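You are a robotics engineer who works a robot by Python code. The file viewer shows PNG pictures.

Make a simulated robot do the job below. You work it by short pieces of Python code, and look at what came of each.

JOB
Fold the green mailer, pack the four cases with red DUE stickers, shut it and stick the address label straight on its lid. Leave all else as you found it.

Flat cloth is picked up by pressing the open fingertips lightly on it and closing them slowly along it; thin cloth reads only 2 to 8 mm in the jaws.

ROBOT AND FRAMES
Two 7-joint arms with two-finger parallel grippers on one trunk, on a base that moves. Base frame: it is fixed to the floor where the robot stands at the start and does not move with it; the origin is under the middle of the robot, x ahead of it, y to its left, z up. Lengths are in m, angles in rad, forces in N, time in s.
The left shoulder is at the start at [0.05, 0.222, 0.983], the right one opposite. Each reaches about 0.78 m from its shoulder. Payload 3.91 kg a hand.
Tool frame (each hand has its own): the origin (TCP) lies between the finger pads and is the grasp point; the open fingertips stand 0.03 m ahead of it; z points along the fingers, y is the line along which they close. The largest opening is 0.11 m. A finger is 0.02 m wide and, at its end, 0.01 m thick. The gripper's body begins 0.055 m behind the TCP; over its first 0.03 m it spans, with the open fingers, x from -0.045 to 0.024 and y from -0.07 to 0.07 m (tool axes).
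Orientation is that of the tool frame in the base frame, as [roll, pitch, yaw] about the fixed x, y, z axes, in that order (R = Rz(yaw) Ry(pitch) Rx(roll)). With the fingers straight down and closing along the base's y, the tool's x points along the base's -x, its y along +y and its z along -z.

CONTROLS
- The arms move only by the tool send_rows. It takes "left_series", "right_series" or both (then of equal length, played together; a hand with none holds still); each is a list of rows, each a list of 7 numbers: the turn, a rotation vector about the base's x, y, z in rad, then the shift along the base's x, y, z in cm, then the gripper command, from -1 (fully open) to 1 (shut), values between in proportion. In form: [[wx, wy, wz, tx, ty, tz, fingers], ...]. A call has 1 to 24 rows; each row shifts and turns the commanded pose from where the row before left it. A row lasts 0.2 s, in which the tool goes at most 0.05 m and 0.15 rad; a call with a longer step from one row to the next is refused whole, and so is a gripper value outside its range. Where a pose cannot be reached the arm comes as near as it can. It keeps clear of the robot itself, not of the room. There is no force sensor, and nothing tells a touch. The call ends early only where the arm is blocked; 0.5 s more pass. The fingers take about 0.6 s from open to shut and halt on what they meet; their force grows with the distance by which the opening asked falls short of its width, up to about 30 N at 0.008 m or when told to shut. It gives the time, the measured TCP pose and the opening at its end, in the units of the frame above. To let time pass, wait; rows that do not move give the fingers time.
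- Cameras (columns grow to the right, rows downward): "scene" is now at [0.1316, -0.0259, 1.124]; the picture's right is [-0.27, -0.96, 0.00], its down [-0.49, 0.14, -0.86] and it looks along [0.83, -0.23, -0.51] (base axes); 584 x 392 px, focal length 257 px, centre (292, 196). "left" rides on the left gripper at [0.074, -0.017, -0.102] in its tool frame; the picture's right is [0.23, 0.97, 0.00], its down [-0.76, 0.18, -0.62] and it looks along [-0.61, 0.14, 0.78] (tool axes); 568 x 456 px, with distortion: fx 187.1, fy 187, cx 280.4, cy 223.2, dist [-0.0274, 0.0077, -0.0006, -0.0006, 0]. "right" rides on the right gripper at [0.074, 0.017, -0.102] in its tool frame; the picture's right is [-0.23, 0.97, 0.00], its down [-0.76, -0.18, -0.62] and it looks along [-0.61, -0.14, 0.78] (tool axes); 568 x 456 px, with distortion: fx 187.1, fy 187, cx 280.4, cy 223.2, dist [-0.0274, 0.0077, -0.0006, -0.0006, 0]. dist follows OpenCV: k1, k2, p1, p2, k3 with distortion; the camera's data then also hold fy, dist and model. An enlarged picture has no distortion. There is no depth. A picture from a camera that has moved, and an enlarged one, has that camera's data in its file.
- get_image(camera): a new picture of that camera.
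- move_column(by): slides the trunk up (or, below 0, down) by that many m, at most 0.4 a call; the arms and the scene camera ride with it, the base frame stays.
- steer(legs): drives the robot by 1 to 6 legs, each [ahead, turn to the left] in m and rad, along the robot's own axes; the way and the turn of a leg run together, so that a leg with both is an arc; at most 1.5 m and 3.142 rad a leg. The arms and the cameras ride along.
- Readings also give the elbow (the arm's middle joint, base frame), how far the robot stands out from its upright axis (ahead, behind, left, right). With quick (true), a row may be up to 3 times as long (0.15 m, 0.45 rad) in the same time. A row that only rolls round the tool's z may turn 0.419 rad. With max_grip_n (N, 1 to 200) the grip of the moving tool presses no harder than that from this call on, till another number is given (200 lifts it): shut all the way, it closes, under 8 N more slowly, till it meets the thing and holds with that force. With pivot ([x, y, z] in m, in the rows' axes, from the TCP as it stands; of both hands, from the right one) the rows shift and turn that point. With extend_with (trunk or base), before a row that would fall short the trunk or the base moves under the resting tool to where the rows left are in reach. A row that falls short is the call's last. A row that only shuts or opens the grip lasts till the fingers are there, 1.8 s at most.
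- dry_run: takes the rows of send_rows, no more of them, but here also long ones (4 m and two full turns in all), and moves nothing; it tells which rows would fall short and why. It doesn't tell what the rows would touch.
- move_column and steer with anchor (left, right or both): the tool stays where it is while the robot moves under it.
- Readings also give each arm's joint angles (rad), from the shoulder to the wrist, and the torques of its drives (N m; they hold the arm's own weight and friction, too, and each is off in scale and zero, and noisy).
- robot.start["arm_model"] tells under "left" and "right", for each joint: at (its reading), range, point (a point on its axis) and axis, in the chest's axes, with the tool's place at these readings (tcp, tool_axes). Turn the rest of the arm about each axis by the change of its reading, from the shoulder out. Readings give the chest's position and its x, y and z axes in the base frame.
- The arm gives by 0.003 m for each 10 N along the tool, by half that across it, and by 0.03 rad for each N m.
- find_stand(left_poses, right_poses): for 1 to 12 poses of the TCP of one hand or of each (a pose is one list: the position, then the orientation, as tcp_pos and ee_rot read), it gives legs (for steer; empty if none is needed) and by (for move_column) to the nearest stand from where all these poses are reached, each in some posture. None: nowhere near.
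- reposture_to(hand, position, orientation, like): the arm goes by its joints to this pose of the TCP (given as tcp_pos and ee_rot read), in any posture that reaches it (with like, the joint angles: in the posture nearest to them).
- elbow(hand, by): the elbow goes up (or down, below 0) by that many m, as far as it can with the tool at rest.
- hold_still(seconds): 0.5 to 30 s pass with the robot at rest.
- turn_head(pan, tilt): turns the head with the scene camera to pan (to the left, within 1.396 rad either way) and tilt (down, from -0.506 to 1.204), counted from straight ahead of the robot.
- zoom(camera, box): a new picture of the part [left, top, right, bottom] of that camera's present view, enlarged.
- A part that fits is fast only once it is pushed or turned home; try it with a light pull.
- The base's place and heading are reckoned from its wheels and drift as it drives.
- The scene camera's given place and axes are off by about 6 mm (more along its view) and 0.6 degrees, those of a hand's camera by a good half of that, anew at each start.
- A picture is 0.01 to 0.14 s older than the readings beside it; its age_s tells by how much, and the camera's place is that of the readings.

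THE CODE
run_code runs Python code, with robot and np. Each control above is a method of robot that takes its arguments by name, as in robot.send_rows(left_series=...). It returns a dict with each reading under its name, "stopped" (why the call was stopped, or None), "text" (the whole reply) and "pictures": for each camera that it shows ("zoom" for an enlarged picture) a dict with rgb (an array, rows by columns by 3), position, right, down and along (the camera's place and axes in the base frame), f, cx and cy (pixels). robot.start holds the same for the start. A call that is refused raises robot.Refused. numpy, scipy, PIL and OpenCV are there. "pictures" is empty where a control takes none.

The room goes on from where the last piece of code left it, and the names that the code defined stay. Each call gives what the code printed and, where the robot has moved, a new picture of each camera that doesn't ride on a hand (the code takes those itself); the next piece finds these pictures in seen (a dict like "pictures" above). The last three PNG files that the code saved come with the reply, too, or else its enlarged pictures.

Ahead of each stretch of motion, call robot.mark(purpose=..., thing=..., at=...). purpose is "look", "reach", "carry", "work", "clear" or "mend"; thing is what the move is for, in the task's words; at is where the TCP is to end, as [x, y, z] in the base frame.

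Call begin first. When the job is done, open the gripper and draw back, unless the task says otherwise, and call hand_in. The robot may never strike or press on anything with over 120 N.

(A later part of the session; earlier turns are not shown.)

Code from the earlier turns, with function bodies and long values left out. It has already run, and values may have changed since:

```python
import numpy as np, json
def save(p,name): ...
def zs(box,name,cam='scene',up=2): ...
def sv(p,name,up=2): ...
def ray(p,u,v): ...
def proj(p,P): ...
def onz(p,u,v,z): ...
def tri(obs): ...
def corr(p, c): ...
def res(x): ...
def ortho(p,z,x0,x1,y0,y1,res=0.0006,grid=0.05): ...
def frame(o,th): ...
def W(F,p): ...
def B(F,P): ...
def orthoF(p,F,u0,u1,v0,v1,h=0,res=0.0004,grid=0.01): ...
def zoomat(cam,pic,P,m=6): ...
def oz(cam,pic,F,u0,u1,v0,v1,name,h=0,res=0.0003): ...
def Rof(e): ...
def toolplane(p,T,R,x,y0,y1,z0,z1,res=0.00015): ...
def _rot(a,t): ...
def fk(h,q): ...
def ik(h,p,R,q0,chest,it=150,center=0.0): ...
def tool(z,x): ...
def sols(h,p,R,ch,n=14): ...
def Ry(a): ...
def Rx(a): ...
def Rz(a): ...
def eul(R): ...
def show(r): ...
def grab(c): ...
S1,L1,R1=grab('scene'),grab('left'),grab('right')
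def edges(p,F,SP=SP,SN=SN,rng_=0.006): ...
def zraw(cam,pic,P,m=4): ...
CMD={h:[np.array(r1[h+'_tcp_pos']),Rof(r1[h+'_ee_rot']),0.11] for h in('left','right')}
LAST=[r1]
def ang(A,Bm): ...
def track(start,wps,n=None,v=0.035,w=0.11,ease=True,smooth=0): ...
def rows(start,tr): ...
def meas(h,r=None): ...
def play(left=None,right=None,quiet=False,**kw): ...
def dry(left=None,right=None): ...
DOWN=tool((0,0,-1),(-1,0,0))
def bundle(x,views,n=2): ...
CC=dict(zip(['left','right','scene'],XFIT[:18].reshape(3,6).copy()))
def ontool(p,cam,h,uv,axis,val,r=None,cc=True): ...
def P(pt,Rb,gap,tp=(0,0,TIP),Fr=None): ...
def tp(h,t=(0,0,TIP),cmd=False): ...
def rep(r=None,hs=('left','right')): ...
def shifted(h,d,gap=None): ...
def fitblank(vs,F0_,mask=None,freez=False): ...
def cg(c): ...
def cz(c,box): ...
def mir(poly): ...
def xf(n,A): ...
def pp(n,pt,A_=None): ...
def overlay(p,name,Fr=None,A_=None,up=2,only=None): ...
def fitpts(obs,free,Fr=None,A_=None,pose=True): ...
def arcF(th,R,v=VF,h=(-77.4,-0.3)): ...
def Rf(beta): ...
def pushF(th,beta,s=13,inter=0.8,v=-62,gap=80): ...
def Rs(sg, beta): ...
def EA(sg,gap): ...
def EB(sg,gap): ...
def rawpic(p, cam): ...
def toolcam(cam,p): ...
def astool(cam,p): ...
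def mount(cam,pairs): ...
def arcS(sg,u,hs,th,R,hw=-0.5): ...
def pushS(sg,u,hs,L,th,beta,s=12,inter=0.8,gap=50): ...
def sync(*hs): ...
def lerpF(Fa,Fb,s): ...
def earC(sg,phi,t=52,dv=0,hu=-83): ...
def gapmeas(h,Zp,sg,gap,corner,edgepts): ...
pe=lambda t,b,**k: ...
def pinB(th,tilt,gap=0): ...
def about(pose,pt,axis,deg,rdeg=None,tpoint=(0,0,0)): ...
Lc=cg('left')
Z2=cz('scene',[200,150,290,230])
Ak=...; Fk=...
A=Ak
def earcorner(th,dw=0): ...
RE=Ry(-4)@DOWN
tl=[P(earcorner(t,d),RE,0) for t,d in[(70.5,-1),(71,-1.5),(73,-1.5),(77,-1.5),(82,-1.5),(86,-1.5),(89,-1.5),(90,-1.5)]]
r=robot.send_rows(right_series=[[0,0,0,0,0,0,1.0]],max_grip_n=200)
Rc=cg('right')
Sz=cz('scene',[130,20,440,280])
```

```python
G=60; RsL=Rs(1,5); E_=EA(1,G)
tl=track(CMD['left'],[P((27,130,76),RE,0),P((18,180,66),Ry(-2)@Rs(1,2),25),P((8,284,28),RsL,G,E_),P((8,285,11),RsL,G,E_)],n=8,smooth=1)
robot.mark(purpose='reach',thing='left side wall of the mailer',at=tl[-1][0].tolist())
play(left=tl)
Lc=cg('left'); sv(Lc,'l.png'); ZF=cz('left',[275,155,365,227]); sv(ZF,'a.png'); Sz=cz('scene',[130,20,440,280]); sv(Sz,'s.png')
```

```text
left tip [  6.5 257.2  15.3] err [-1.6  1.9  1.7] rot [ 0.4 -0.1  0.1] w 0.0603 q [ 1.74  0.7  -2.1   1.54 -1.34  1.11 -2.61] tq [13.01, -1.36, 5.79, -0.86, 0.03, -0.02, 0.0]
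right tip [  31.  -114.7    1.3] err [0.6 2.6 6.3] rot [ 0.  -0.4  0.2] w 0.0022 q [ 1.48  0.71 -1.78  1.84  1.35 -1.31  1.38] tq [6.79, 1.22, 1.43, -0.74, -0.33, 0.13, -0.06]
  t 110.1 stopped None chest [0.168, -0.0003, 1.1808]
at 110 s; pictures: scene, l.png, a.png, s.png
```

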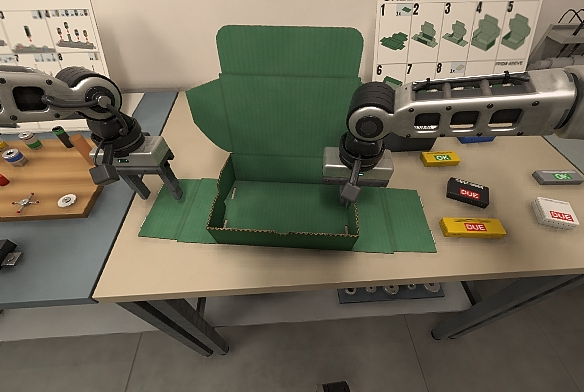

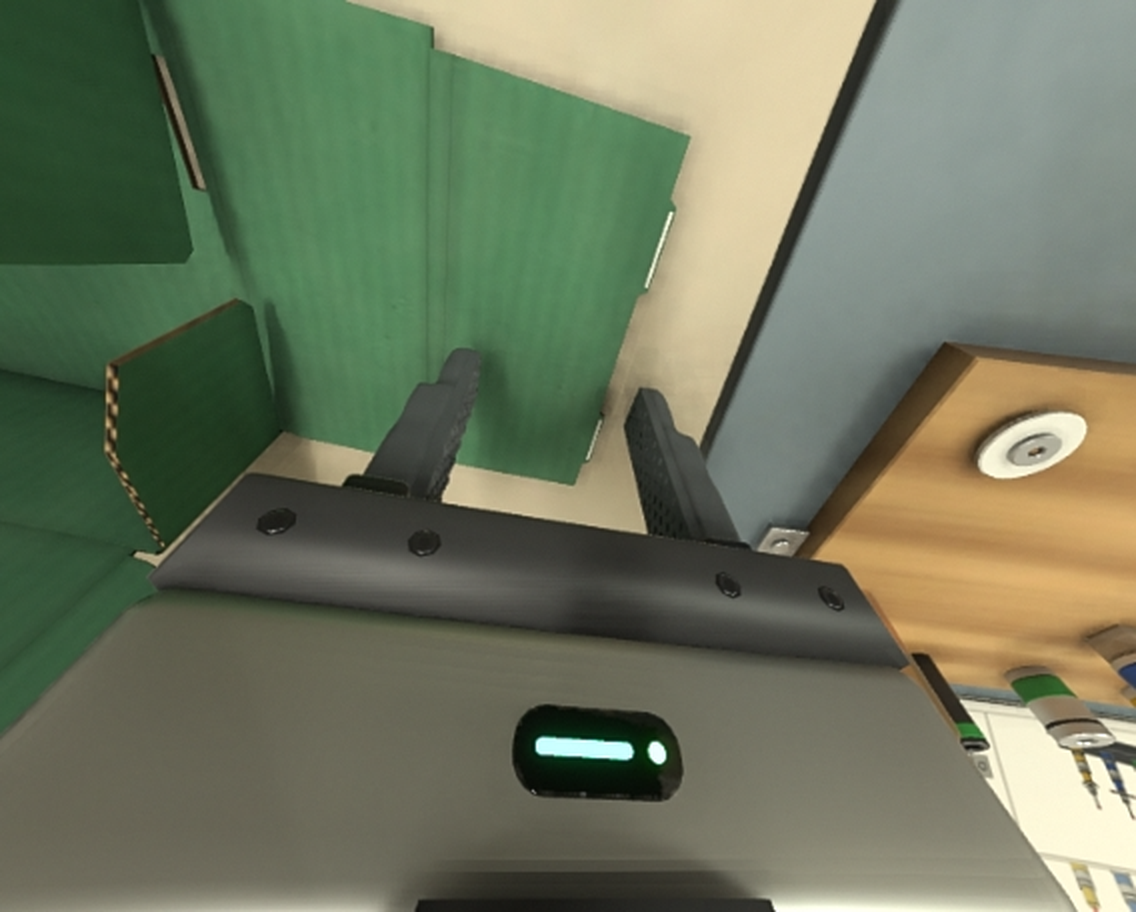

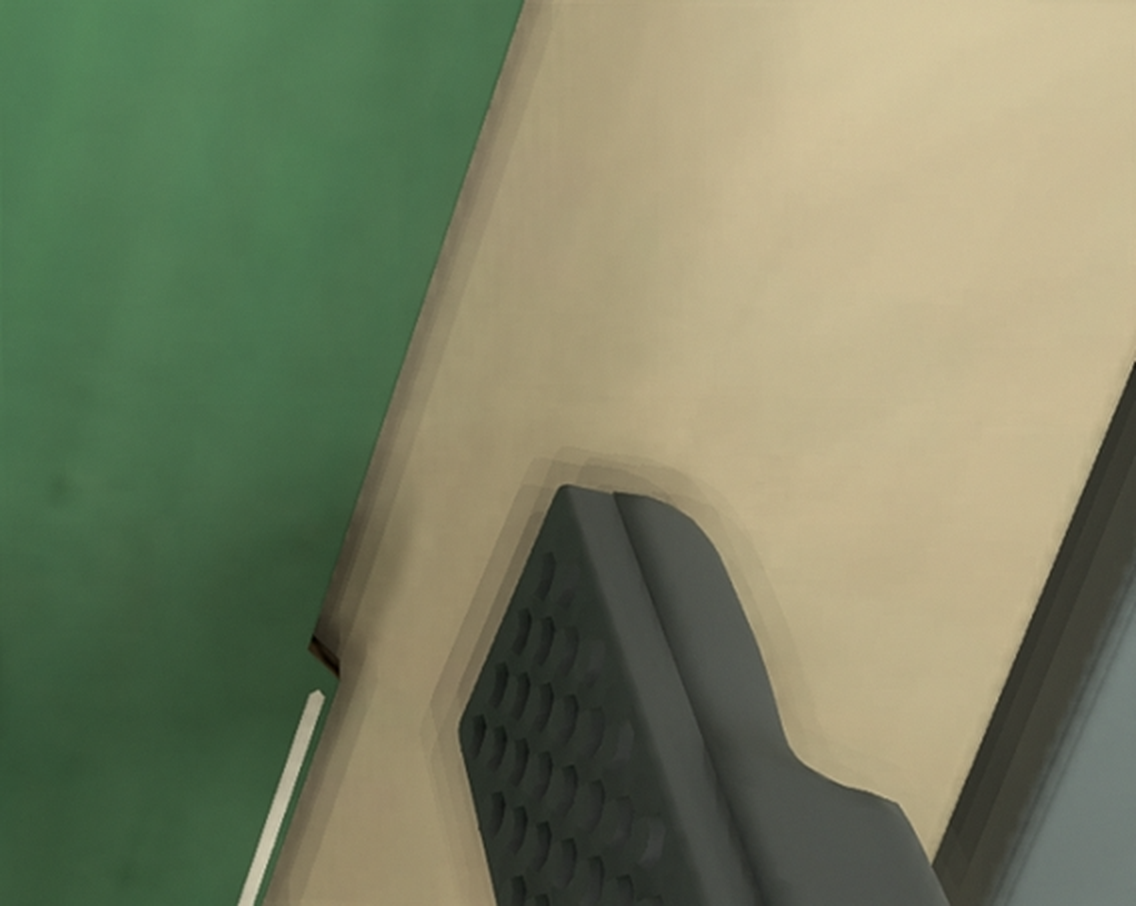

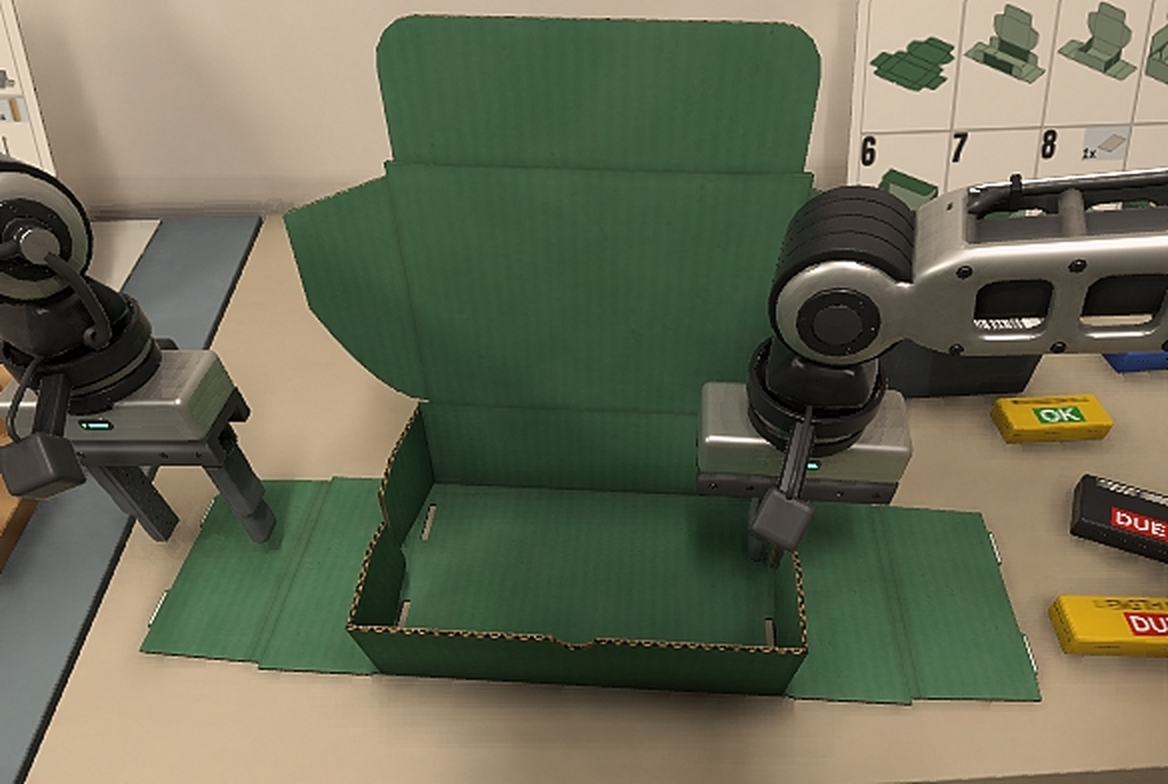

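```python
Rc=cg('right')
Fk,Ak=fitpts([(Sz,'siR',(-73.3,-273.4),(1041,699)),(Sz,'siR',(73.3,-273.4),(980,513)),(Sz,'siL',(-73.3,273.4),(140,651)),
 (Sz,'front',(-151.7,-120),(805,652)),(Sz,'front',(-151.7,120),(350,628)),(Sz,'lid',(304,111.4),(386,161)),(Sz,'lid',(304,-111.4),(812,174)),(Sz,'back',(151.7,120),(419,402)),
 (Lc,'siL',(73.3,273.4),(574,485)),(Lc,'siL',(-73.3,273.4),(690,135)),(Lc,'floor',(79.2,120),(282,431)),(Lc,'beL',(134.2,194.1),(114,364)),(Lc,'beL',(84.5,194.1),(238,299)),(Lc,'feL',(-84.5,194.1),(187,262))],['front','back','lid','beL','feL'],A_={**A,'beR':91,'back':85})
F=Fk;A=Ak
ev=gapmeas('left',ZF,1,60,(566,485),[(523,3),(420,310),(313,635)])
S1c=corr(S1,CC['scene']); L1c=corr(L1,CC['left'])
sv(cz('scene',[0,110,140,230]),'a.png')
print('board corner',B(F,tri([(Lc,946/2,342/2),(S1c,172/2,434/2)])[0])*1000)
for nm,uv in dict(rodbase=(186,322),rodtop=(150,277)).items(): print(nm,[(B(F,onz(S1c,uv[0]/2,uv[1]/2,0.8661+h))*1000).round(0) for h in(0.015,0.05,0.08)])
```

```text
pose [-0.8  1.1  1.4] {'front': np.float64(79.7), 'back': np.float64(86.1), 'lid': np.float64(-5.2), 'beL': np.float64(82.1), 'feL': np.float64(88.3)} res [ 1.  1. -1.  0. -1.  3.  2. -1. -3.  0.  4.  4. -5.  2. -2.  5. -0.  2.
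 -2.  0. -1.  2. -3.  1.  3.  1. -0.  0.]
offset [2.  2.8 0. ] edge seen [[-21.2, 274.2], [-1.0, 274.1], [24.6, 274.1]] edge for hand 276.9 E [ 14.  285.8  12.9]
board corner [-38.5339 387.3534   5.0664]
rodbase [array([108., 451.,  15.]), array([ 72., 410.,  50.]), array([ 41., 374.,  80.])]
rodtop [array([185., 542.,  15.]), array([142., 492.,  50.]), array([106., 449.,  80.])]
at 110 s; pictures: a.png
```

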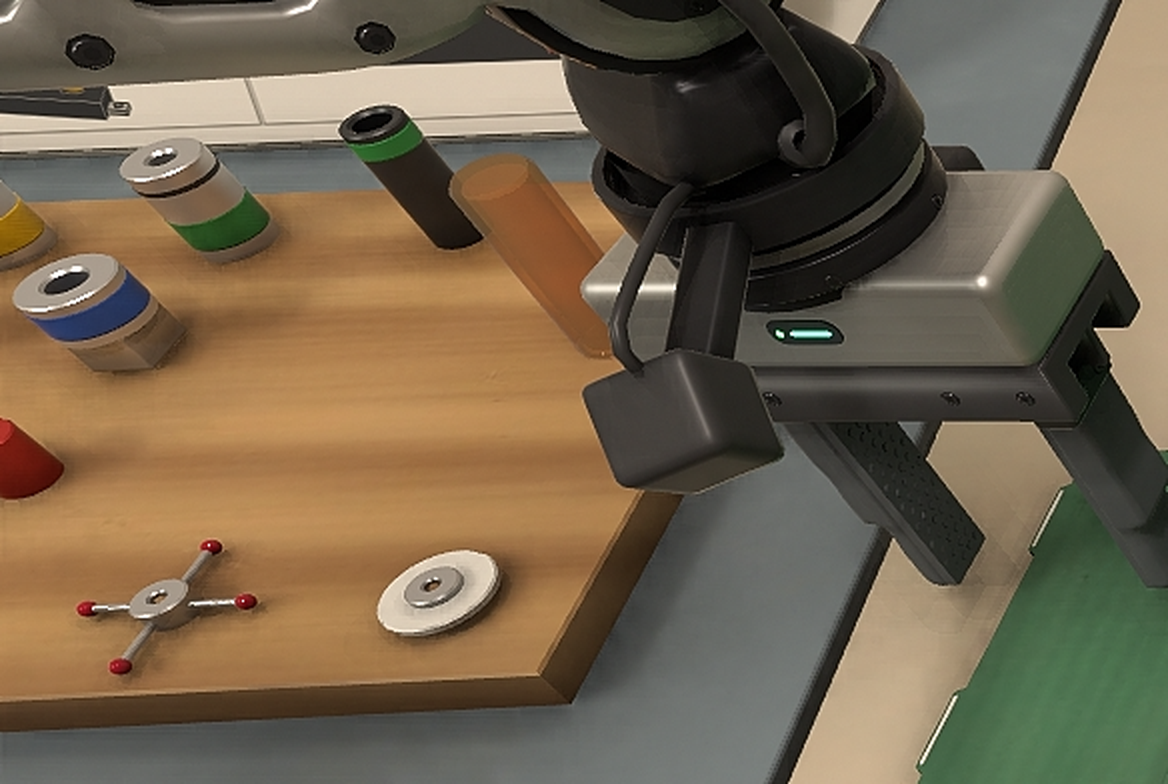

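```python
def e2(x): x=np.radians(x); return np.array([np.cos(x),np.sin(x)])
def n2(x): x=np.radians(x); return np.array([np.sin(x),-np.cos(x)])
def chain(a,k,ds=0):
    O=np.array([122.6+ds,-1.3]); P1=O+73.5*e2(a); P2=P1+6.9*e2(a+k/2); return O,P1,P2
def liftS(sg,u,k,ds,inter,gap=60):
    O,P1,P2=chain(0,k,ds); E=P2+(70.4-inter)*e2(k)+[0,0.8]; return P((u,sg*E[0],E[1]),Rs(sg,5),gap,EA(sg,gap))
US=8
tl=[P(p_,RsL,G,E_) for p_ in[(12,284,6),(10,282.5,0),(US,281,-3.8),(US,277,-3.8),(US,273.6,-3.4),(US,272.8,-3.0)]]
tl+=[liftS(1,US,k,ds,4.3) for k,ds in[(0.5,3.4),(4,3.2),(9,3.0),(15,2.7),(21,2.5),(27,2.4)]]
robot.mark(purpose='work',thing='fold the left side wall of the mailer',at=tl[-1][0].tolist())
play(left=tl); print(tp('left',E_))
sv(cz('left',[275,155,365,227]),'a.png',1.2); sv(cz('scene',[110,150,250,260]),'s.png',1.5)
```

```text
left tip [  5.3 239.9  33.1] err [-2.6  5.3 -0.6] rot [0.9 0.1 0.3] w 0.0617 q [ 1.78  0.69 -2.08  1.6  -1.35  1.15 -2.51] tq [12.01, -4.32, 7.38, 1.29, 1.25, -1.14, 0.03]
right tip [  29.3 -117.     1.3] err [0.9 2.1 6.3] rot [-0.2 -0.5  0.2] w 0.0022 q [ 1.48  0.71 -1.78  1.84  1.35 -1.31  1.38] tq [6.74, 0.71, 1.57, 0.09, -0.21, 0.39, -0.08]
  t 112.9 stopped None chest [0.168, 0.0001, 1.1808]
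[  5.2 269.9  30.9]
at 113 s; pictures: scene, a.png, s.png
```

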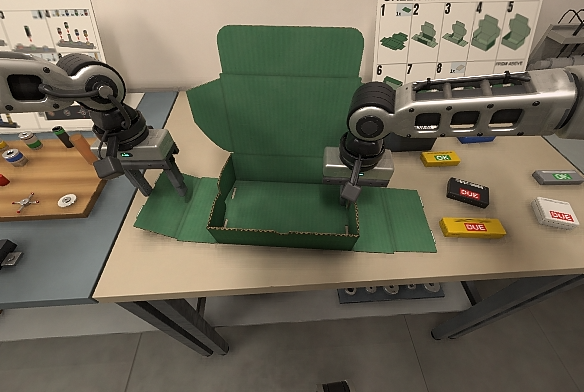

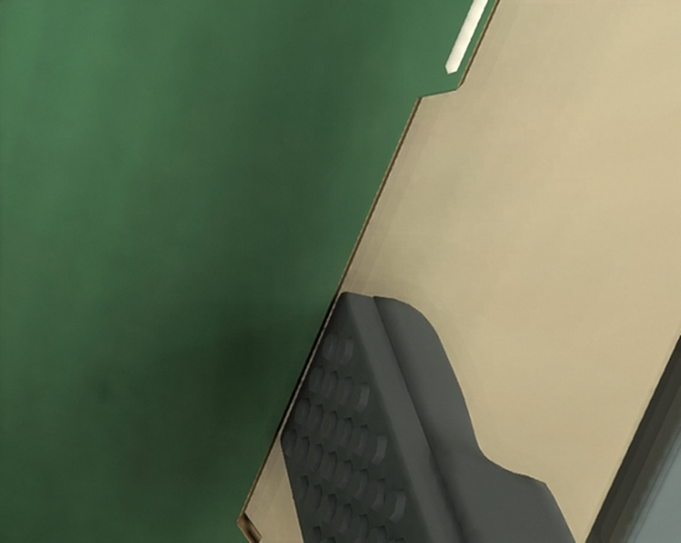

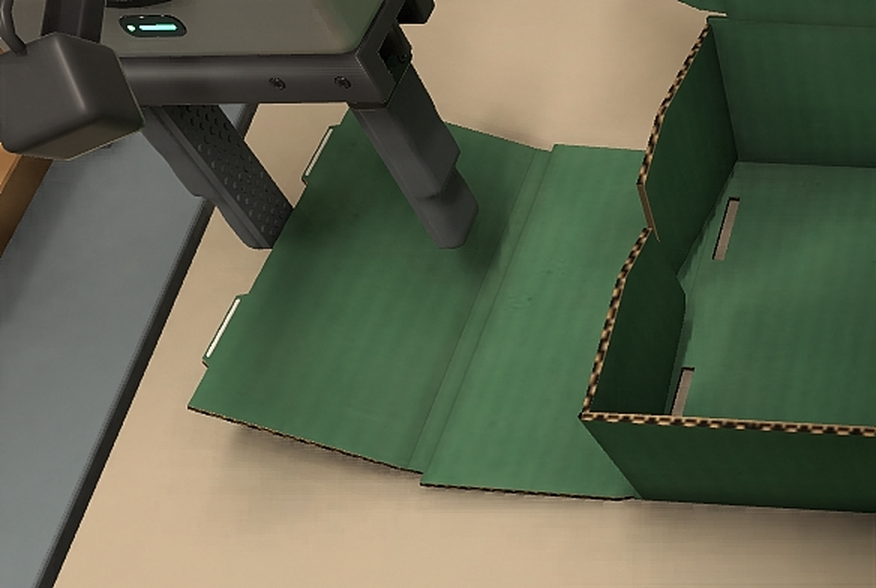

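```python
tl=[liftS(1,US,k,2.8,4.3) for k in(32,38,45,52,59,66)]
def PB(sg,u,s_,w_,beta,gap): return P((u,sg*s_,w_),Rs(sg,beta),gap,EB(sg,gap))   # pad edge of the inner finger at (s,w)
tl+=[P((US,242,72),Rs(1,7),56,EA(1,56))]
tl+=[PB(1,US,*a) for a in[(215,72,11,38),(250,62,16,16),(279,46,21,2),(288,26,24,0),(288,11,25,0),(286,5.5,25,0)]]
play(left=tl)
Lc=cg('left'); Sz=cz('scene',[100,140,260,270]); overlay(Sz,'s.png',A_={**A,'stL':10.5,'siL':10.5},only=['soL','stL','siL']); overlay(Lc,'l.png',A_={**A,'stL':10.5,'siL':10.5},only=['soL','stL','siL'])
```

```text
left tip [  6.3 287.1   6.7] err [-1.6  1.1  1.2] rot [ 0.2  0.1 -0.1] w 0.0 q [ 1.46  0.89 -1.8   1.36 -1.12  1.16 -3.02] tq [12.5, 0.43, 5.52, 0.3, 0.29, -0.11, 0.04]
right tip [  29.3 -117.     1.3] err [0.9 2.1 6.3] rot [-0.2 -0.5  0.2] w 0.0022 q [ 1.47  0.71 -1.79  1.83  1.34 -1.31  1.38] tq [6.81, 1.27, 1.42, -0.06, -0.12, 0.29, -0.07]
  t 115.9 stopped None chest [0.1676, 0.0001, 1.1845]
at 116 s; pictures: scene, s.png, l.png
```

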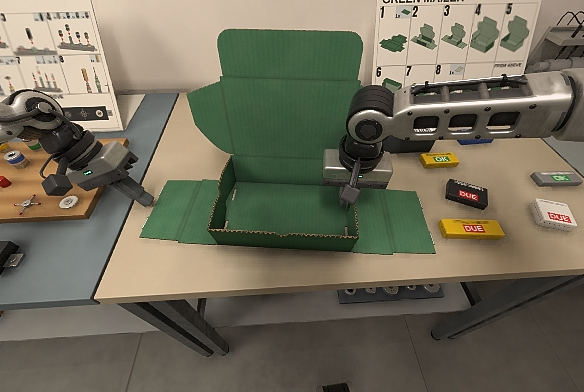

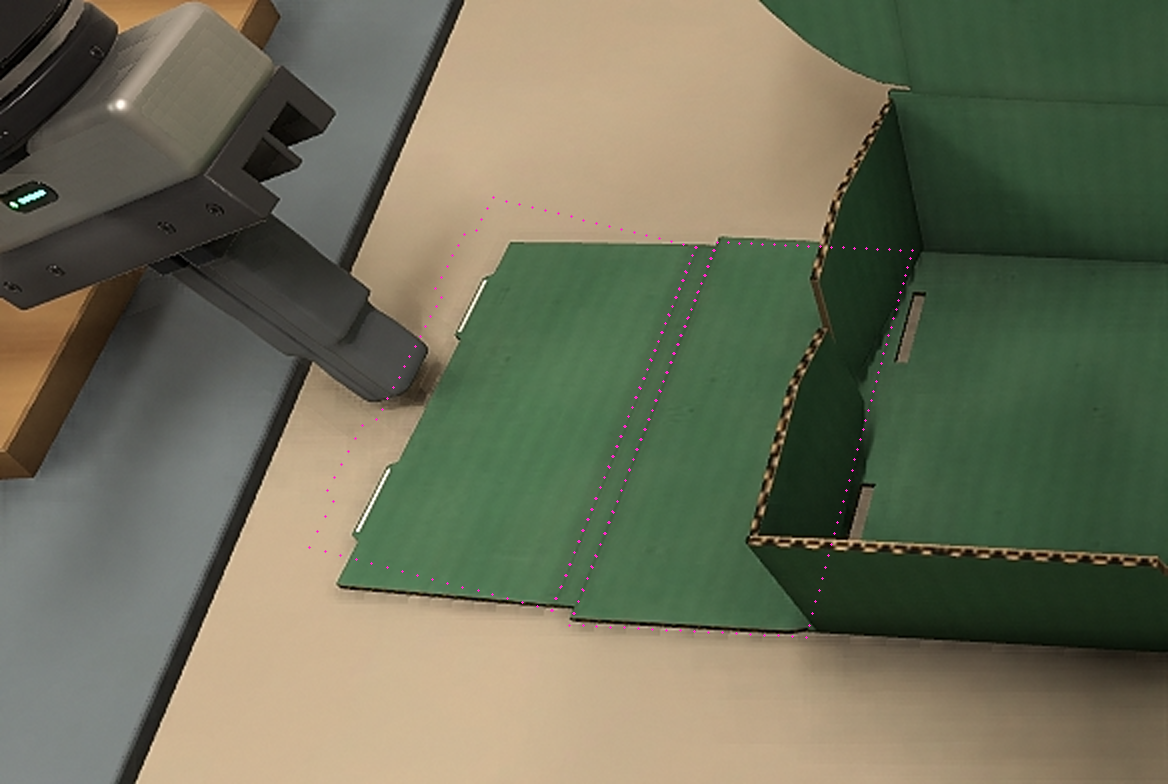

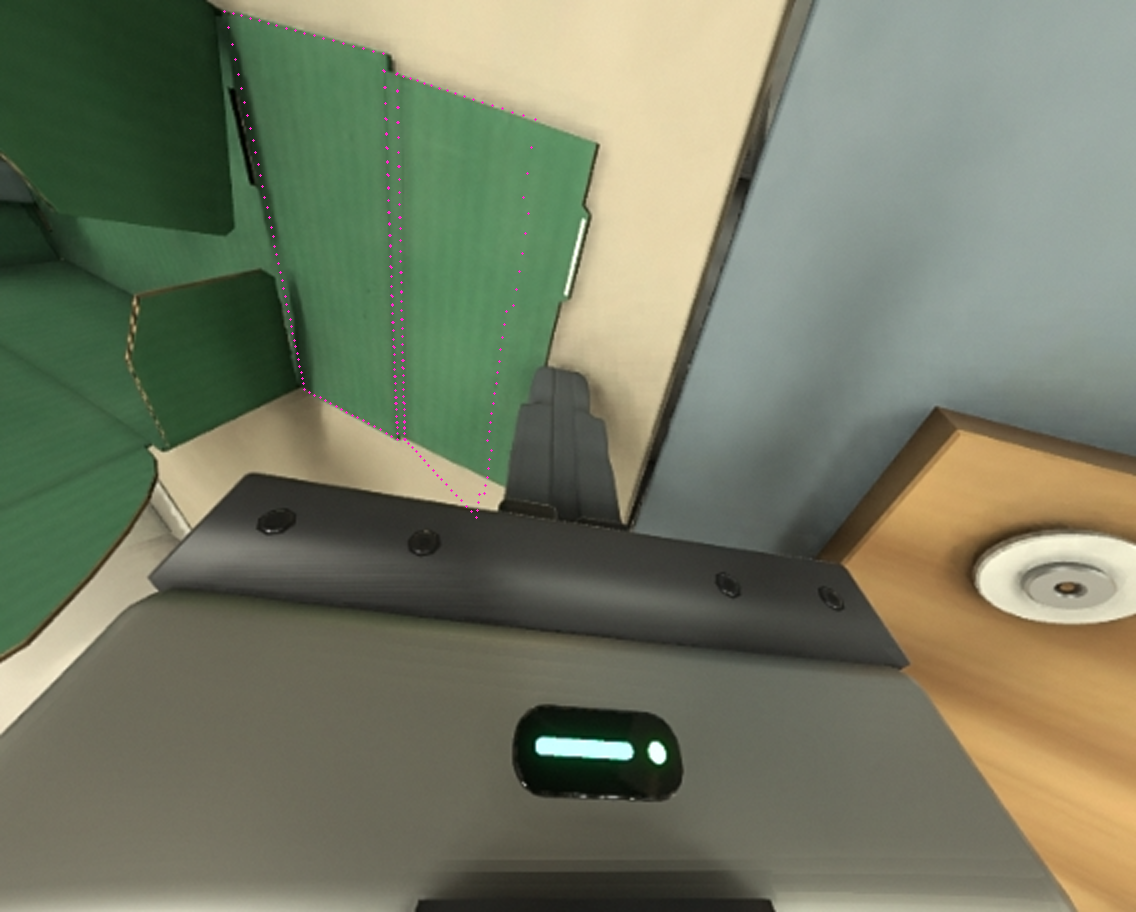

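```python
tl=track(CMD['left'],[P((US,286,7),Rs(1,14),30,EA(1,30)),P((US,284,3),Rs(1,4),64,EA(1,64))],n=4,ease=False)
RsL=Rs(1,4); G=70; E_=EA(1,G)
tl+=[P(p_,RsL,G,E_) for p_ in[(US,283,-2),(US,282,-5.5),(US,277,-5.5),(US,272.5,-5.3),(US,270.8,-4.8)]]
robot.mark(purpose='mend',thing='fold the left side wall of the mailer',at=tl[-1][0].tolist())
play(left=tl); print(tp('left',E_))
ZF=cz('left',[300,175,350,215]); sv(ZF,'a.png',2); sv(cz('scene',[135,180,195,220]),'s.png',2)
```

```text
left tip [  7.5 241.4   0.5] err [-0.6  5.   2.9] rot [ 1.  -0.1  0.3] w 0.071 q [ 1.6   0.7  -1.95  1.57 -1.51  1.18 -2.48] tq [9.99, -3.31, 5.6, 1.17, 0.97, -1.17, 0.01]
right tip [  29.4 -117.     1.3] err [1.  2.2 6.3] rot [-0.2 -0.5  0.2] w 0.0022 q [ 1.47  0.71 -1.79  1.83  1.34 -1.31  1.38] tq [6.47, 0.84, 1.55, -0.07, 0.03, 0.37, -0.09]
  t 117.8 stopped None chest [0.1673, 0.0004, 1.1844]
[  7.3 276.3  -1.3]
at 118 s; pictures: scene, a.png, s.png
```

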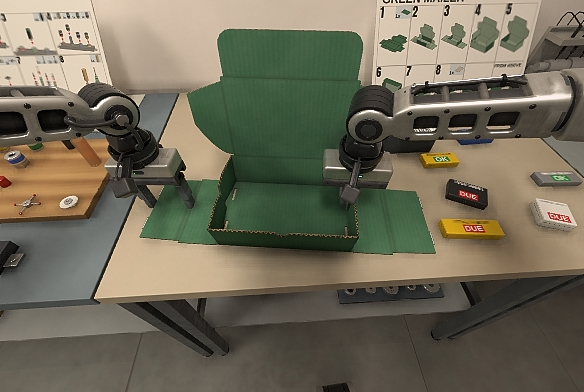

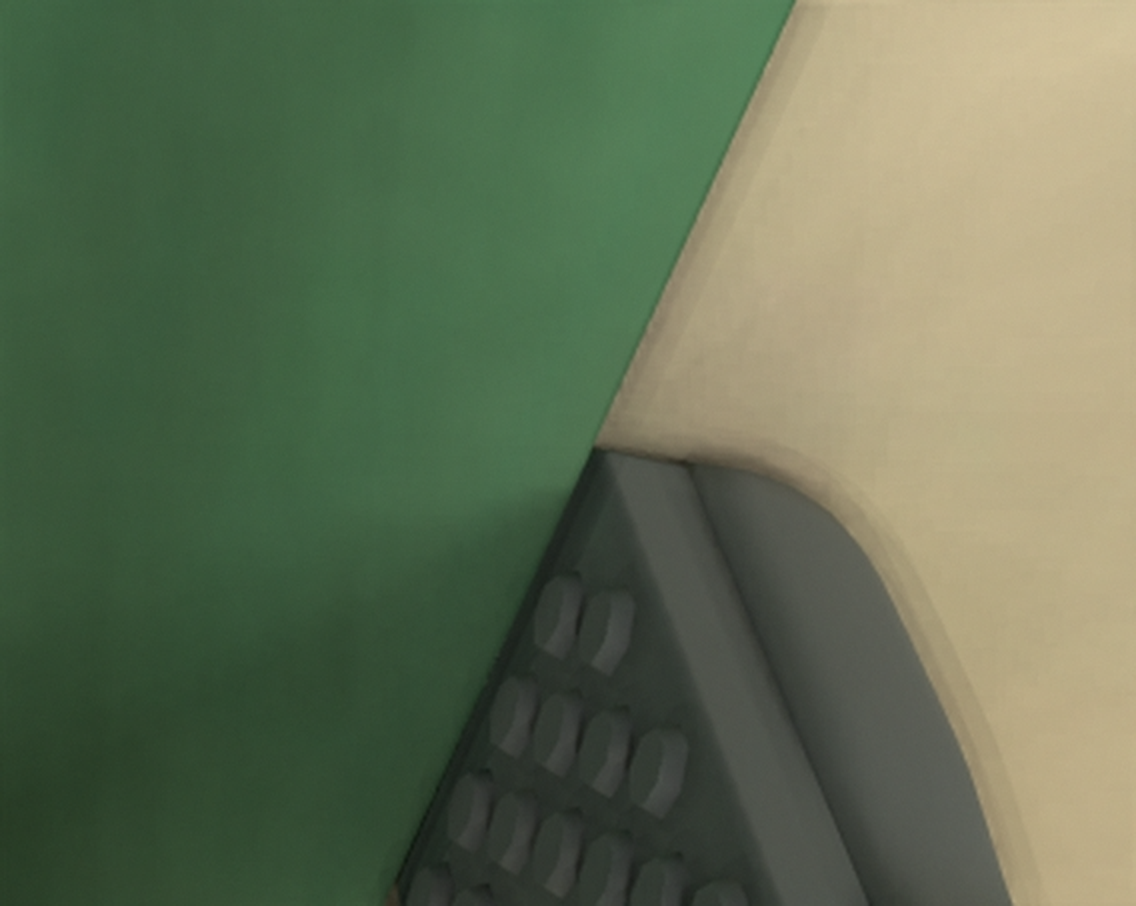

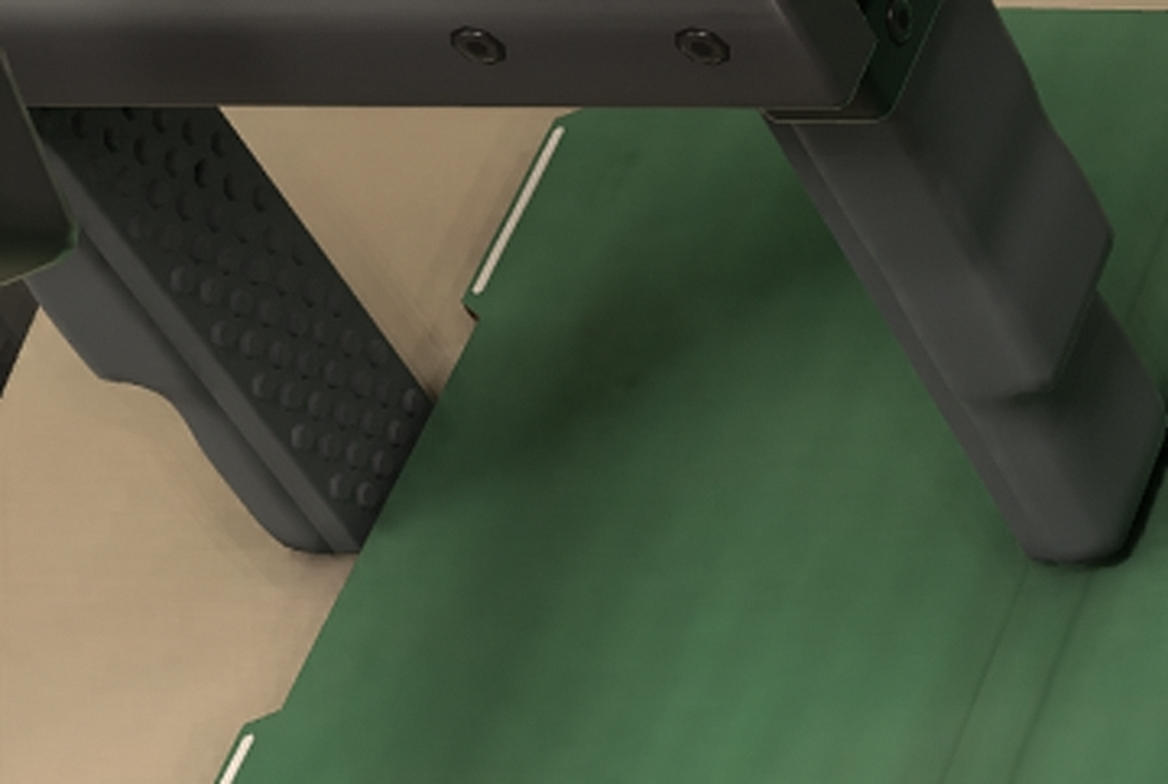

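```python
def liftS(sg,u,k,ds,inter,gap=70,beta=4,dw=0.8):
    O,P1,P2=chain(0,k,ds); E=P2+(70.4-inter)*e2(k)+[0,dw]; return P((u,sg*E[0],E[1]),Rs(sg,beta),gap,EA(sg,gap))
tl=[P((US,270.3,-2.8),RsL,G,E_)]+[liftS(1,US,k,2.6,i) for k,i in[(0.5,6),(4,6),(8.5,6),(13.5,6),(19,6),(24.5,6),(30,5.8),(35.5,5.6),(41,5.4),(46.5,5.2),(52,5),(57,5),(61,5)]]
robot.mark(purpose='work',thing='fold the left side wall of the mailer',at=tl[-1][0].tolist())
play(left=tl); print(tp('left',E_))
ZF=cz('left',[290,165,360,221]); sv(ZF,'a.png',1.5); sv(cz('scene',[110,130,250,250]),'s.png',1.5)
```

```text
left tip [  6.6 203.3  63.2] err [-1.4  1.8  0.5] rot [ 0.1 -0.1  0.2] w 0.07 q [ 1.73  0.66 -1.92  1.65 -1.41  1.27 -2.39] tq [12.92, -0.99, 6.21, -0.93, 0.11, 0.04, -0.08]
right tip [  28.9 -115.9    2.1] err [0.7 3.2 7.1] rot [-0.1 -0.3  0.4] w 0.0022 q [ 1.49  0.71 -1.79  1.84  1.36 -1.31  1.38] tq [6.69, 0.53, 1.63, -0.19, -0.06, 0.42, -0.08]
  t 121.6 stopped None chest [0.1674, 0.0005, 1.1803]
[  6.4 238.3  60.8]
at 122 s; pictures: scene, a.png, s.png
```

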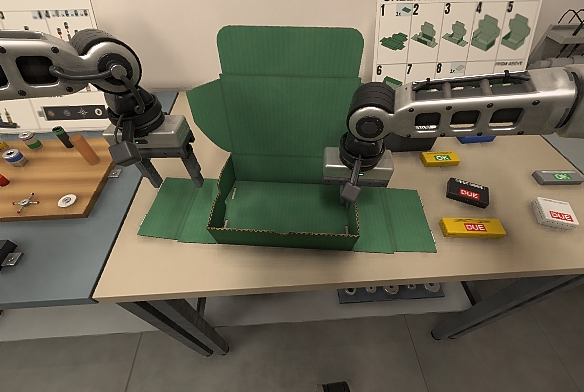

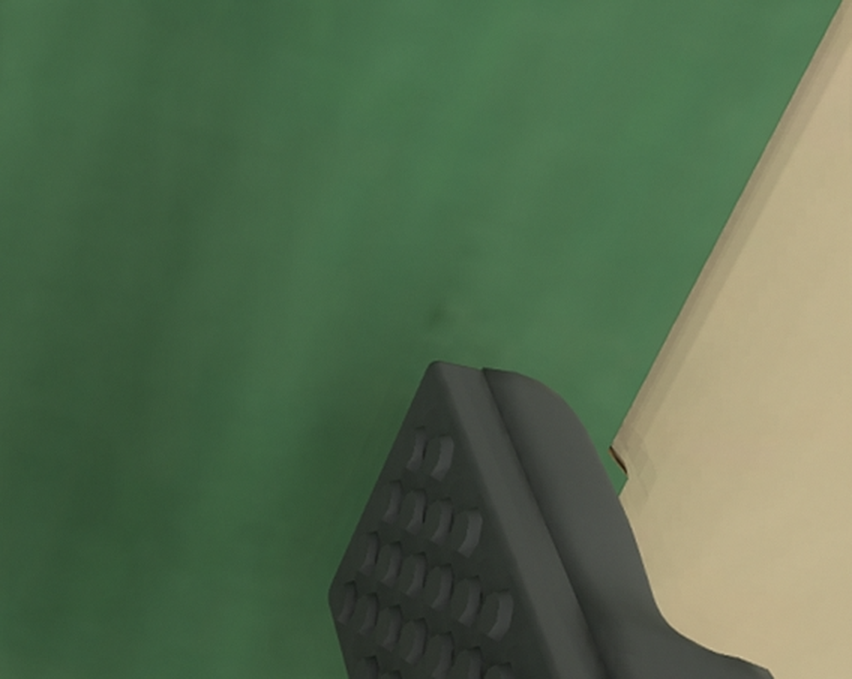

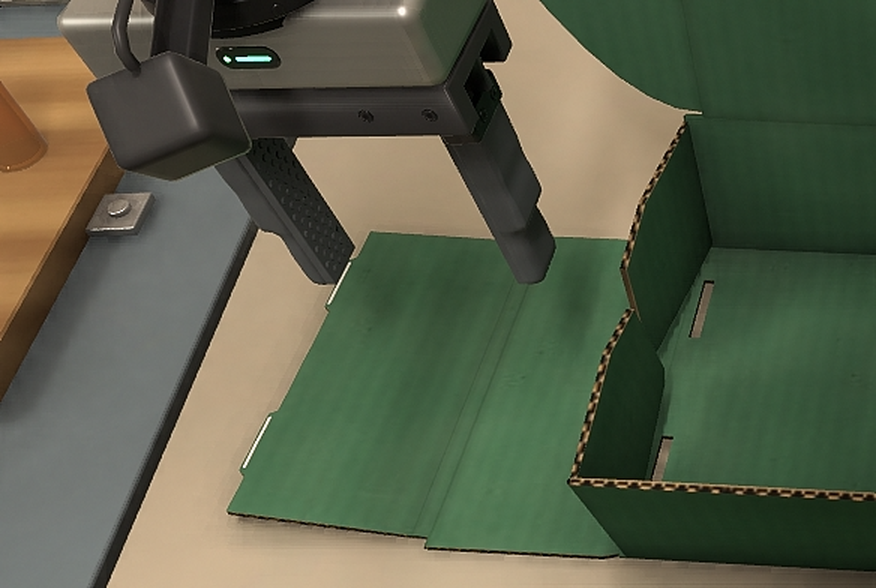

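```python
Lc=cg('left'); sv(Lc,'l.png'); Sz=cz('scene',[100,140,260,270]); sv(Sz,'s.png')
```

```text
at 122 s; pictures: l.png, s.png
```

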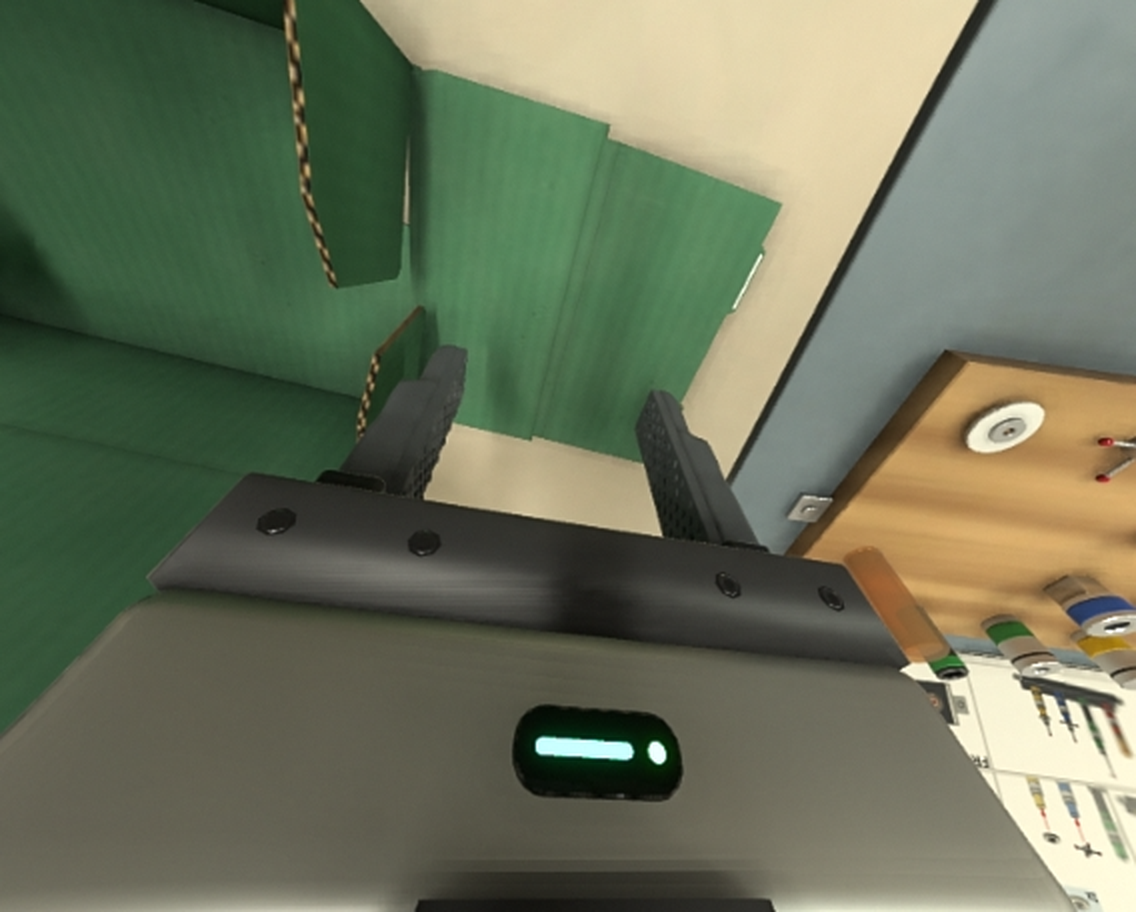

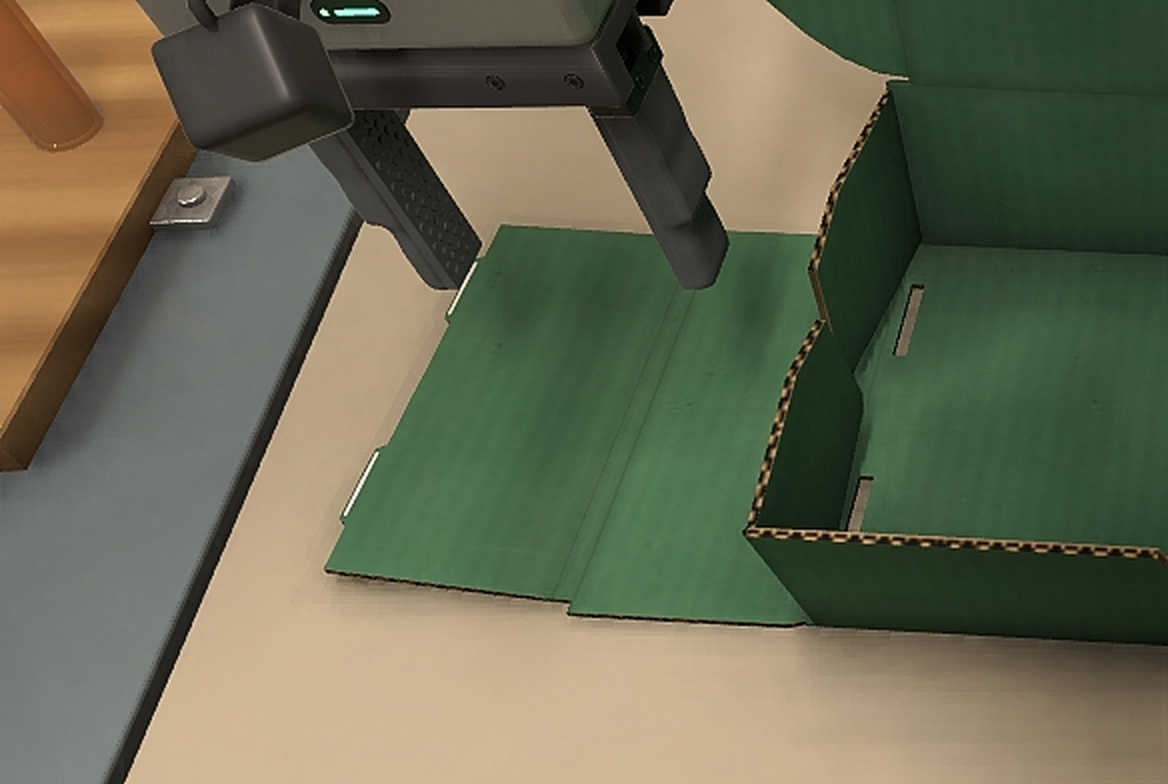

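```python
Fk,Ak=fitpts([(Sz,'siL',(-73.3,273.4),(326,570)),(Sz,'siL',(73.3,273.4),(499,225)),(Sz,'soL',(-80.5,196.1),(568,612)),(Sz,'floor',(79.2,120),(921,244)),
 (Lc,'siL',(-73.3,273.4),(782,205)),(Lc,'soL',(-80.5,196.1),(610,125)),(Lc,'soL',(80.5,196.1),(531,440))],['stL'])
print(pp('siL',(8,273.4,-2.6),Ak))
def chest(): 
    r=LAST[0]; ax=np.array(r['chest axes']); return (np.array(r['chest position']),np.arctan2(ax[0][1],ax[0][0]))
FB=np.array([[0,-55],[0,26],[-6,26],[-8.8,24.8],[-10,22],[-10,-2],[-15,-2],[-15,-55]],float)  # inner finger: (y outward from its pad, z)
def pushB(sg,u,a,k,d,beta,gap,ds,inter=0.0):
    "inner finger against the inner wall's outer face, its tip about d from the top hinge"
    O,P1,P2=chain(a,k,ds); psi=a+k; b=np.radians(beta)
    ey=np.array([np.cos(b),-np.sin(b)]); ez=np.array([-np.sin(b),-np.cos(b)])
    n=n2(psi); t=e2(psi)
    if psi+beta<88:   # free edge rides on the finger's back
        K=P2+70.4*t+1.3*n; E=K-(-10*ey)+(70.4-d)*ez-inter*n
    else:
        pts=FB[1:5,0,None]*ey+(FB[1:5,1,None]-26)*ez; j=np.argmin(pts@n)
        E=P2+d*t+(1.3-inter)*n-pts[j]
    return PB(sg,u,E[0],E[1],beta,gap)
def roof(sg,u,a,k,ds,dA=42,dB=42,bias=1.0,extra=0):
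    O,P1,P2=chain(a,k,ds); Apt=P1-dA*e2(a)+(1.3-bias)*n2(a); Bpt=P2+dB*e2(a+k)+1.3*n2(a+k)
    v=Apt-Bpt; g=np.linalg.norm(v); beta=np.degrees(np.arctan2(-v[1],v[0])); c=(Apt+Bpt)/2
    return P((u,sg*c[0],c[1]),Rs(sg,beta),max(0,g-extra))
seqB=[(0,35,50,25,0),(6,40,50,25,0),(15,45,50,27,4),(26,50,50,30,12),(38,56,49,33,22),(50,63,48,36,33),(62,70,47,39,44),(73,77,45,42,54),(82,84,43,44,62),(88,88,42,45,67),(90,90,42,45,69)]
q=np.array(LAST[0]['left_joint angles'])
for ps in [pushB(1,8,*s_,3) for s_ in seqB]+[roof(1,8,90,k,3) for k in(90,120,150,180)]:
    q,e,el=ik('left',ps[0],ps[1],q,chest(),center=0.1,it=40); print((B(F,ps[0]+ps[1][:,2]*0.026)*1000).round(0),round(ps[2]*1000),q.round(2),round(e,4),el.round(2))
```

```text
pose [ 0.7 -0.3 -0.2] {'stL': np.float64(4.1)} res [-4.  0.  2.  1. -2.  1. -2. -1. -2.  0. -5.  1. -2.  2.]
[  8.     273.2988   2.994 ]
[  8. 265.  17.] 0 [ 1.33  0.89 -1.54  1.42 -1.27  1.26 -2.89] 0.0 [0.42 0.44 1.13]
[  8. 255.  36.] 0 [ 1.28  0.88 -1.41  1.46 -1.33  1.34 -2.82] 0.0 [0.41 0.44 1.13]
[  8. 240.  59.] 4 [ 1.27  0.87 -1.33  1.49 -1.33  1.38 -2.78] 0.0 [0.42 0.44 1.12]
[  8. 221.  73.] 12 [ 1.24  0.86 -1.26  1.51 -1.31  1.4  -2.74] 0.0 [0.42 0.44 1.12]
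[  8. 200.  87.] 22 [ 1.22  0.84 -1.21  1.54 -1.29  1.4  -2.7 ] 0.0 [0.42 0.43 1.11]
[  8. 176.  91.] 33 [ 1.19  0.81 -1.17  1.56 -1.28  1.38 -2.67] 0.0 [0.42 0.42 1.11]
[  8. 151.  89.] 44 [ 1.14  0.77 -1.14  1.57 -1.29  1.34 -2.64] 0.0 [0.43 0.42 1.09]
[  8. 126.  81.] 54 [ 1.09  0.73 -1.11  1.58 -1.3   1.31 -2.63] 0.0 [0.43 0.41 1.08]
[  8. 113.  67.] 62 [ 1.03  0.7  -1.08  1.57 -1.32  1.28 -2.65] 0.0 [0.43 0.4  1.06]
[  8. 105.  58.] 67 [ 0.99  0.68 -1.06  1.56 -1.34  1.27 -2.66] 0.0 [0.43 0.4  1.06]
[  8. 103.  54.] 69 [ 0.97  0.67 -1.05  1.55 -1.35  1.27 -2.66] 0.0 [0.43 0.39 1.05]
[  8. 102.  54.] 67 [ 0.96  0.66 -1.03  1.55 -1.35  1.28 -2.66] 0.0 [0.42 0.39 1.05]
[  8. 104.  43.] 50 [ 1.13  0.64 -1.23  1.6  -1.51  1.3  -2.47] 0.0 [0.45 0.38 1.08]
[  8. 111.  34.] 30 [ 1.32  0.57 -1.46  1.62 -1.61  1.35 -2.31] 0.0 [0.47 0.37 1.12]
[  8. 122.  30.] 9 [ 1.48  0.45 -1.67  1.6  -1.66  1.44 -2.17] 0.0 [0.49 0.33 1.15]
at 122 s; pictures: none, as the robot has not moved
```

```python
F=Fk
def pushA(sg,u,k,ds,beta,s,inter,gap=60,dw=1.0,a=0):
    O,P1,P2=chain(a,k,ds); b=np.radians(beta); psi=a+k
    if psi+beta<90: E=P2+(70.4-inter)*e2(psi)+1.3*n2(psi)-s*np.array([np.sin(b),np.cos(b)])
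    else: E=P2+(70.4-s)*e2(psi)+1.3*n2(psi)
    return P((u,sg*E[0],E[1]+dw),Rs(sg,beta),gap,EA(sg,gap))
tl=track(CMD['left'],[P((US,278,32),Rs(1,7),64,EA(1,64)),P((US,284,10),Rs(1,9),60,EA(1,60)),P((US,283,0),Rs(1,10),60,EA(1,60))],n=5)
tl+=[P((US,s_,w_),Rs(1,10),60,EA(1,60)) for s_,w_ in[(281,-3),(276,-3),(272.5,-2.6),(271.6,-1.8)]]
tl+=[pushA(1,US,k,3,b,s_,i) for k,b,s_,i in[(7,11,4.5,4),(11,13,4.5,4),(16,16,4.5,4),(22,19,5,3.5),(29,22,6,3),(37,24,8,2.5),(46,25,11,2),(56,25,14,1),(68,25,16,0),(81,25,16,0),(92,25,16,0),(97,25,16,0)]]
robot.mark(purpose='mend',thing='fold the left side wall of the mailer',at=tl[-1][0].tolist())
play(left=tl); print(tp('left',EA(1,60)))
Lc=cg('left'); sv(Lc,'l.png',1.5); sv(cz('scene',[110,130,250,250]),'s.png',1.5)
```

```text
left tip [  6.9 174.4  72.9] err [-1.3  3.2  1.2] rot [ 0.2 -0.2  0.2] w 0.0603 q [ 1.63  0.77 -1.81  1.61 -1.16  1.13 -2.62] tq [11.45, -1.82, 6.73, 0.46, 0.7, -0.48, 0.02]
right tip [  28.8 -115.5    2.1] err [0.8 3.2 7.1] rot [-0.1 -0.3  0.4] w 0.0023 q [ 1.49  0.71 -1.8   1.84  1.36 -1.31  1.38] tq [6.59, 0.34, 1.6, 0.18, -0.02, 0.41, -0.01]
  t 126.2 stopped None chest [0.1674, 0.0006, 1.18]
[  6.8 201.6  60.3]
at 126 s; pictures: scene, l.png, s.png
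```

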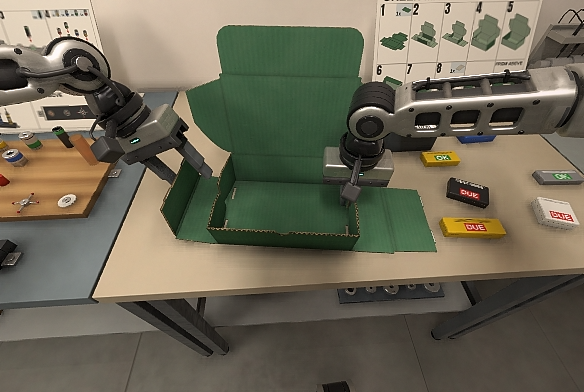

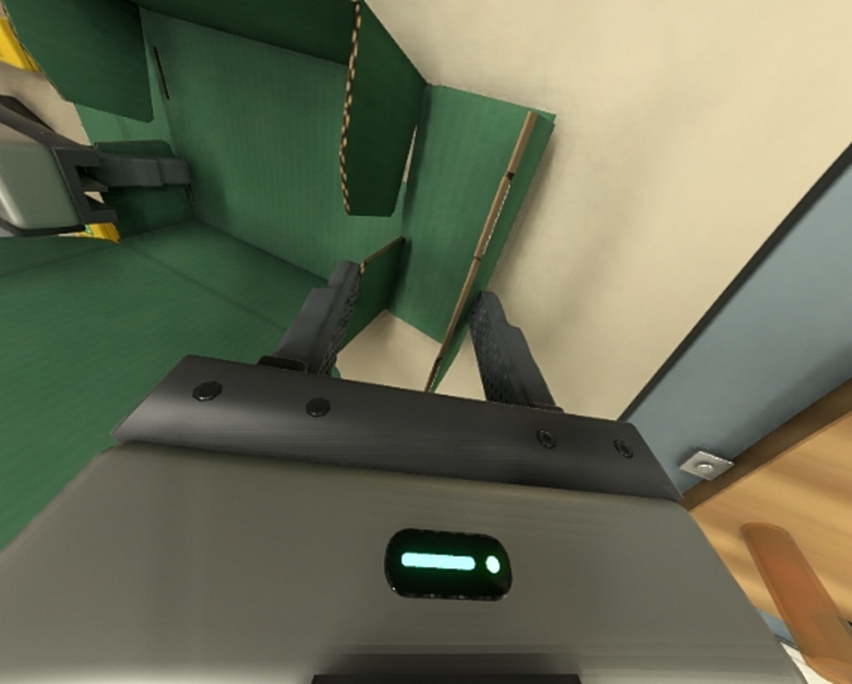

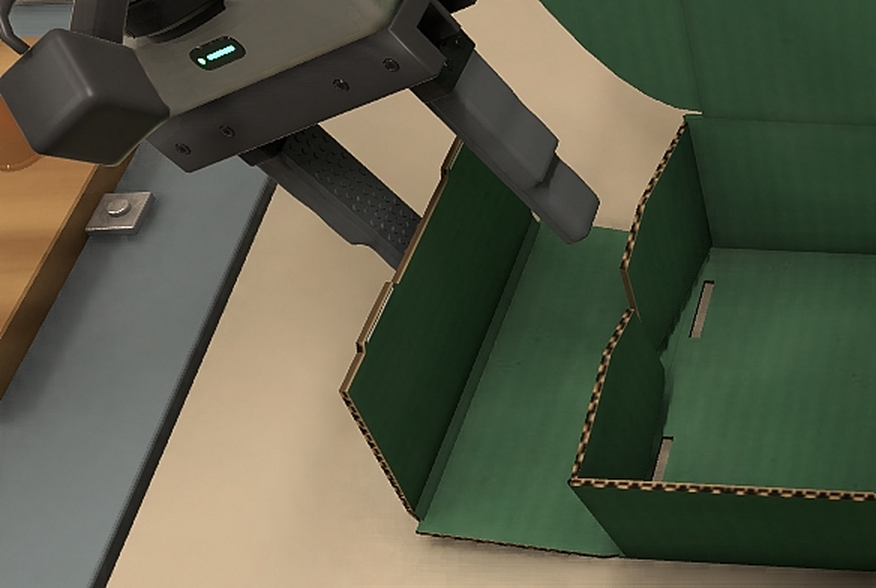

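```python
tl=[P((US,s_,w_),Rs(1,25),g,EA(1,g)) for s_,w_,g in[(209,61,60),(230,60,58),(254,60,44),(274,57,22),(287,47,4),(289,32,0),(283,20,0)]]
play(left=tl)
Lc=cg('left'); Sz=cz('scene',[100,140,260,270]); At={**A,'stL':19,'siL':19}; overlay(Sz,'s.png',A_=At,only=['soL','stL','siL']); overlay(Lc,'l.png',A_=At,only=['soL','stL','siL'])
```

```text
left tip [  4.9 284.9  19.9] err [-3.   2.  -0.1] rot [-0.   0.2  0.1] w 0.0002 q [ 1.52  0.89 -1.82  1.38 -1.1   1.19 -2.99] tq [11.91, -0.16, 5.71, 0.14, 0.26, -0.13, 0.04]
right tip [  28.8 -115.5    2.1] err [0.8 3.2 7.1] rot [-0.1 -0.3  0.4] w 0.0023 q [ 1.49  0.71 -1.8   1.84  1.36 -1.31  1.38] tq [6.17, 0.22, 1.53, -0.32, 0.08, 0.41, -0.04]
  t 128.0 stopped None chest [0.1673, -0.0007, 1.1786]
at 128 s; pictures: scene, s.png, l.png
```

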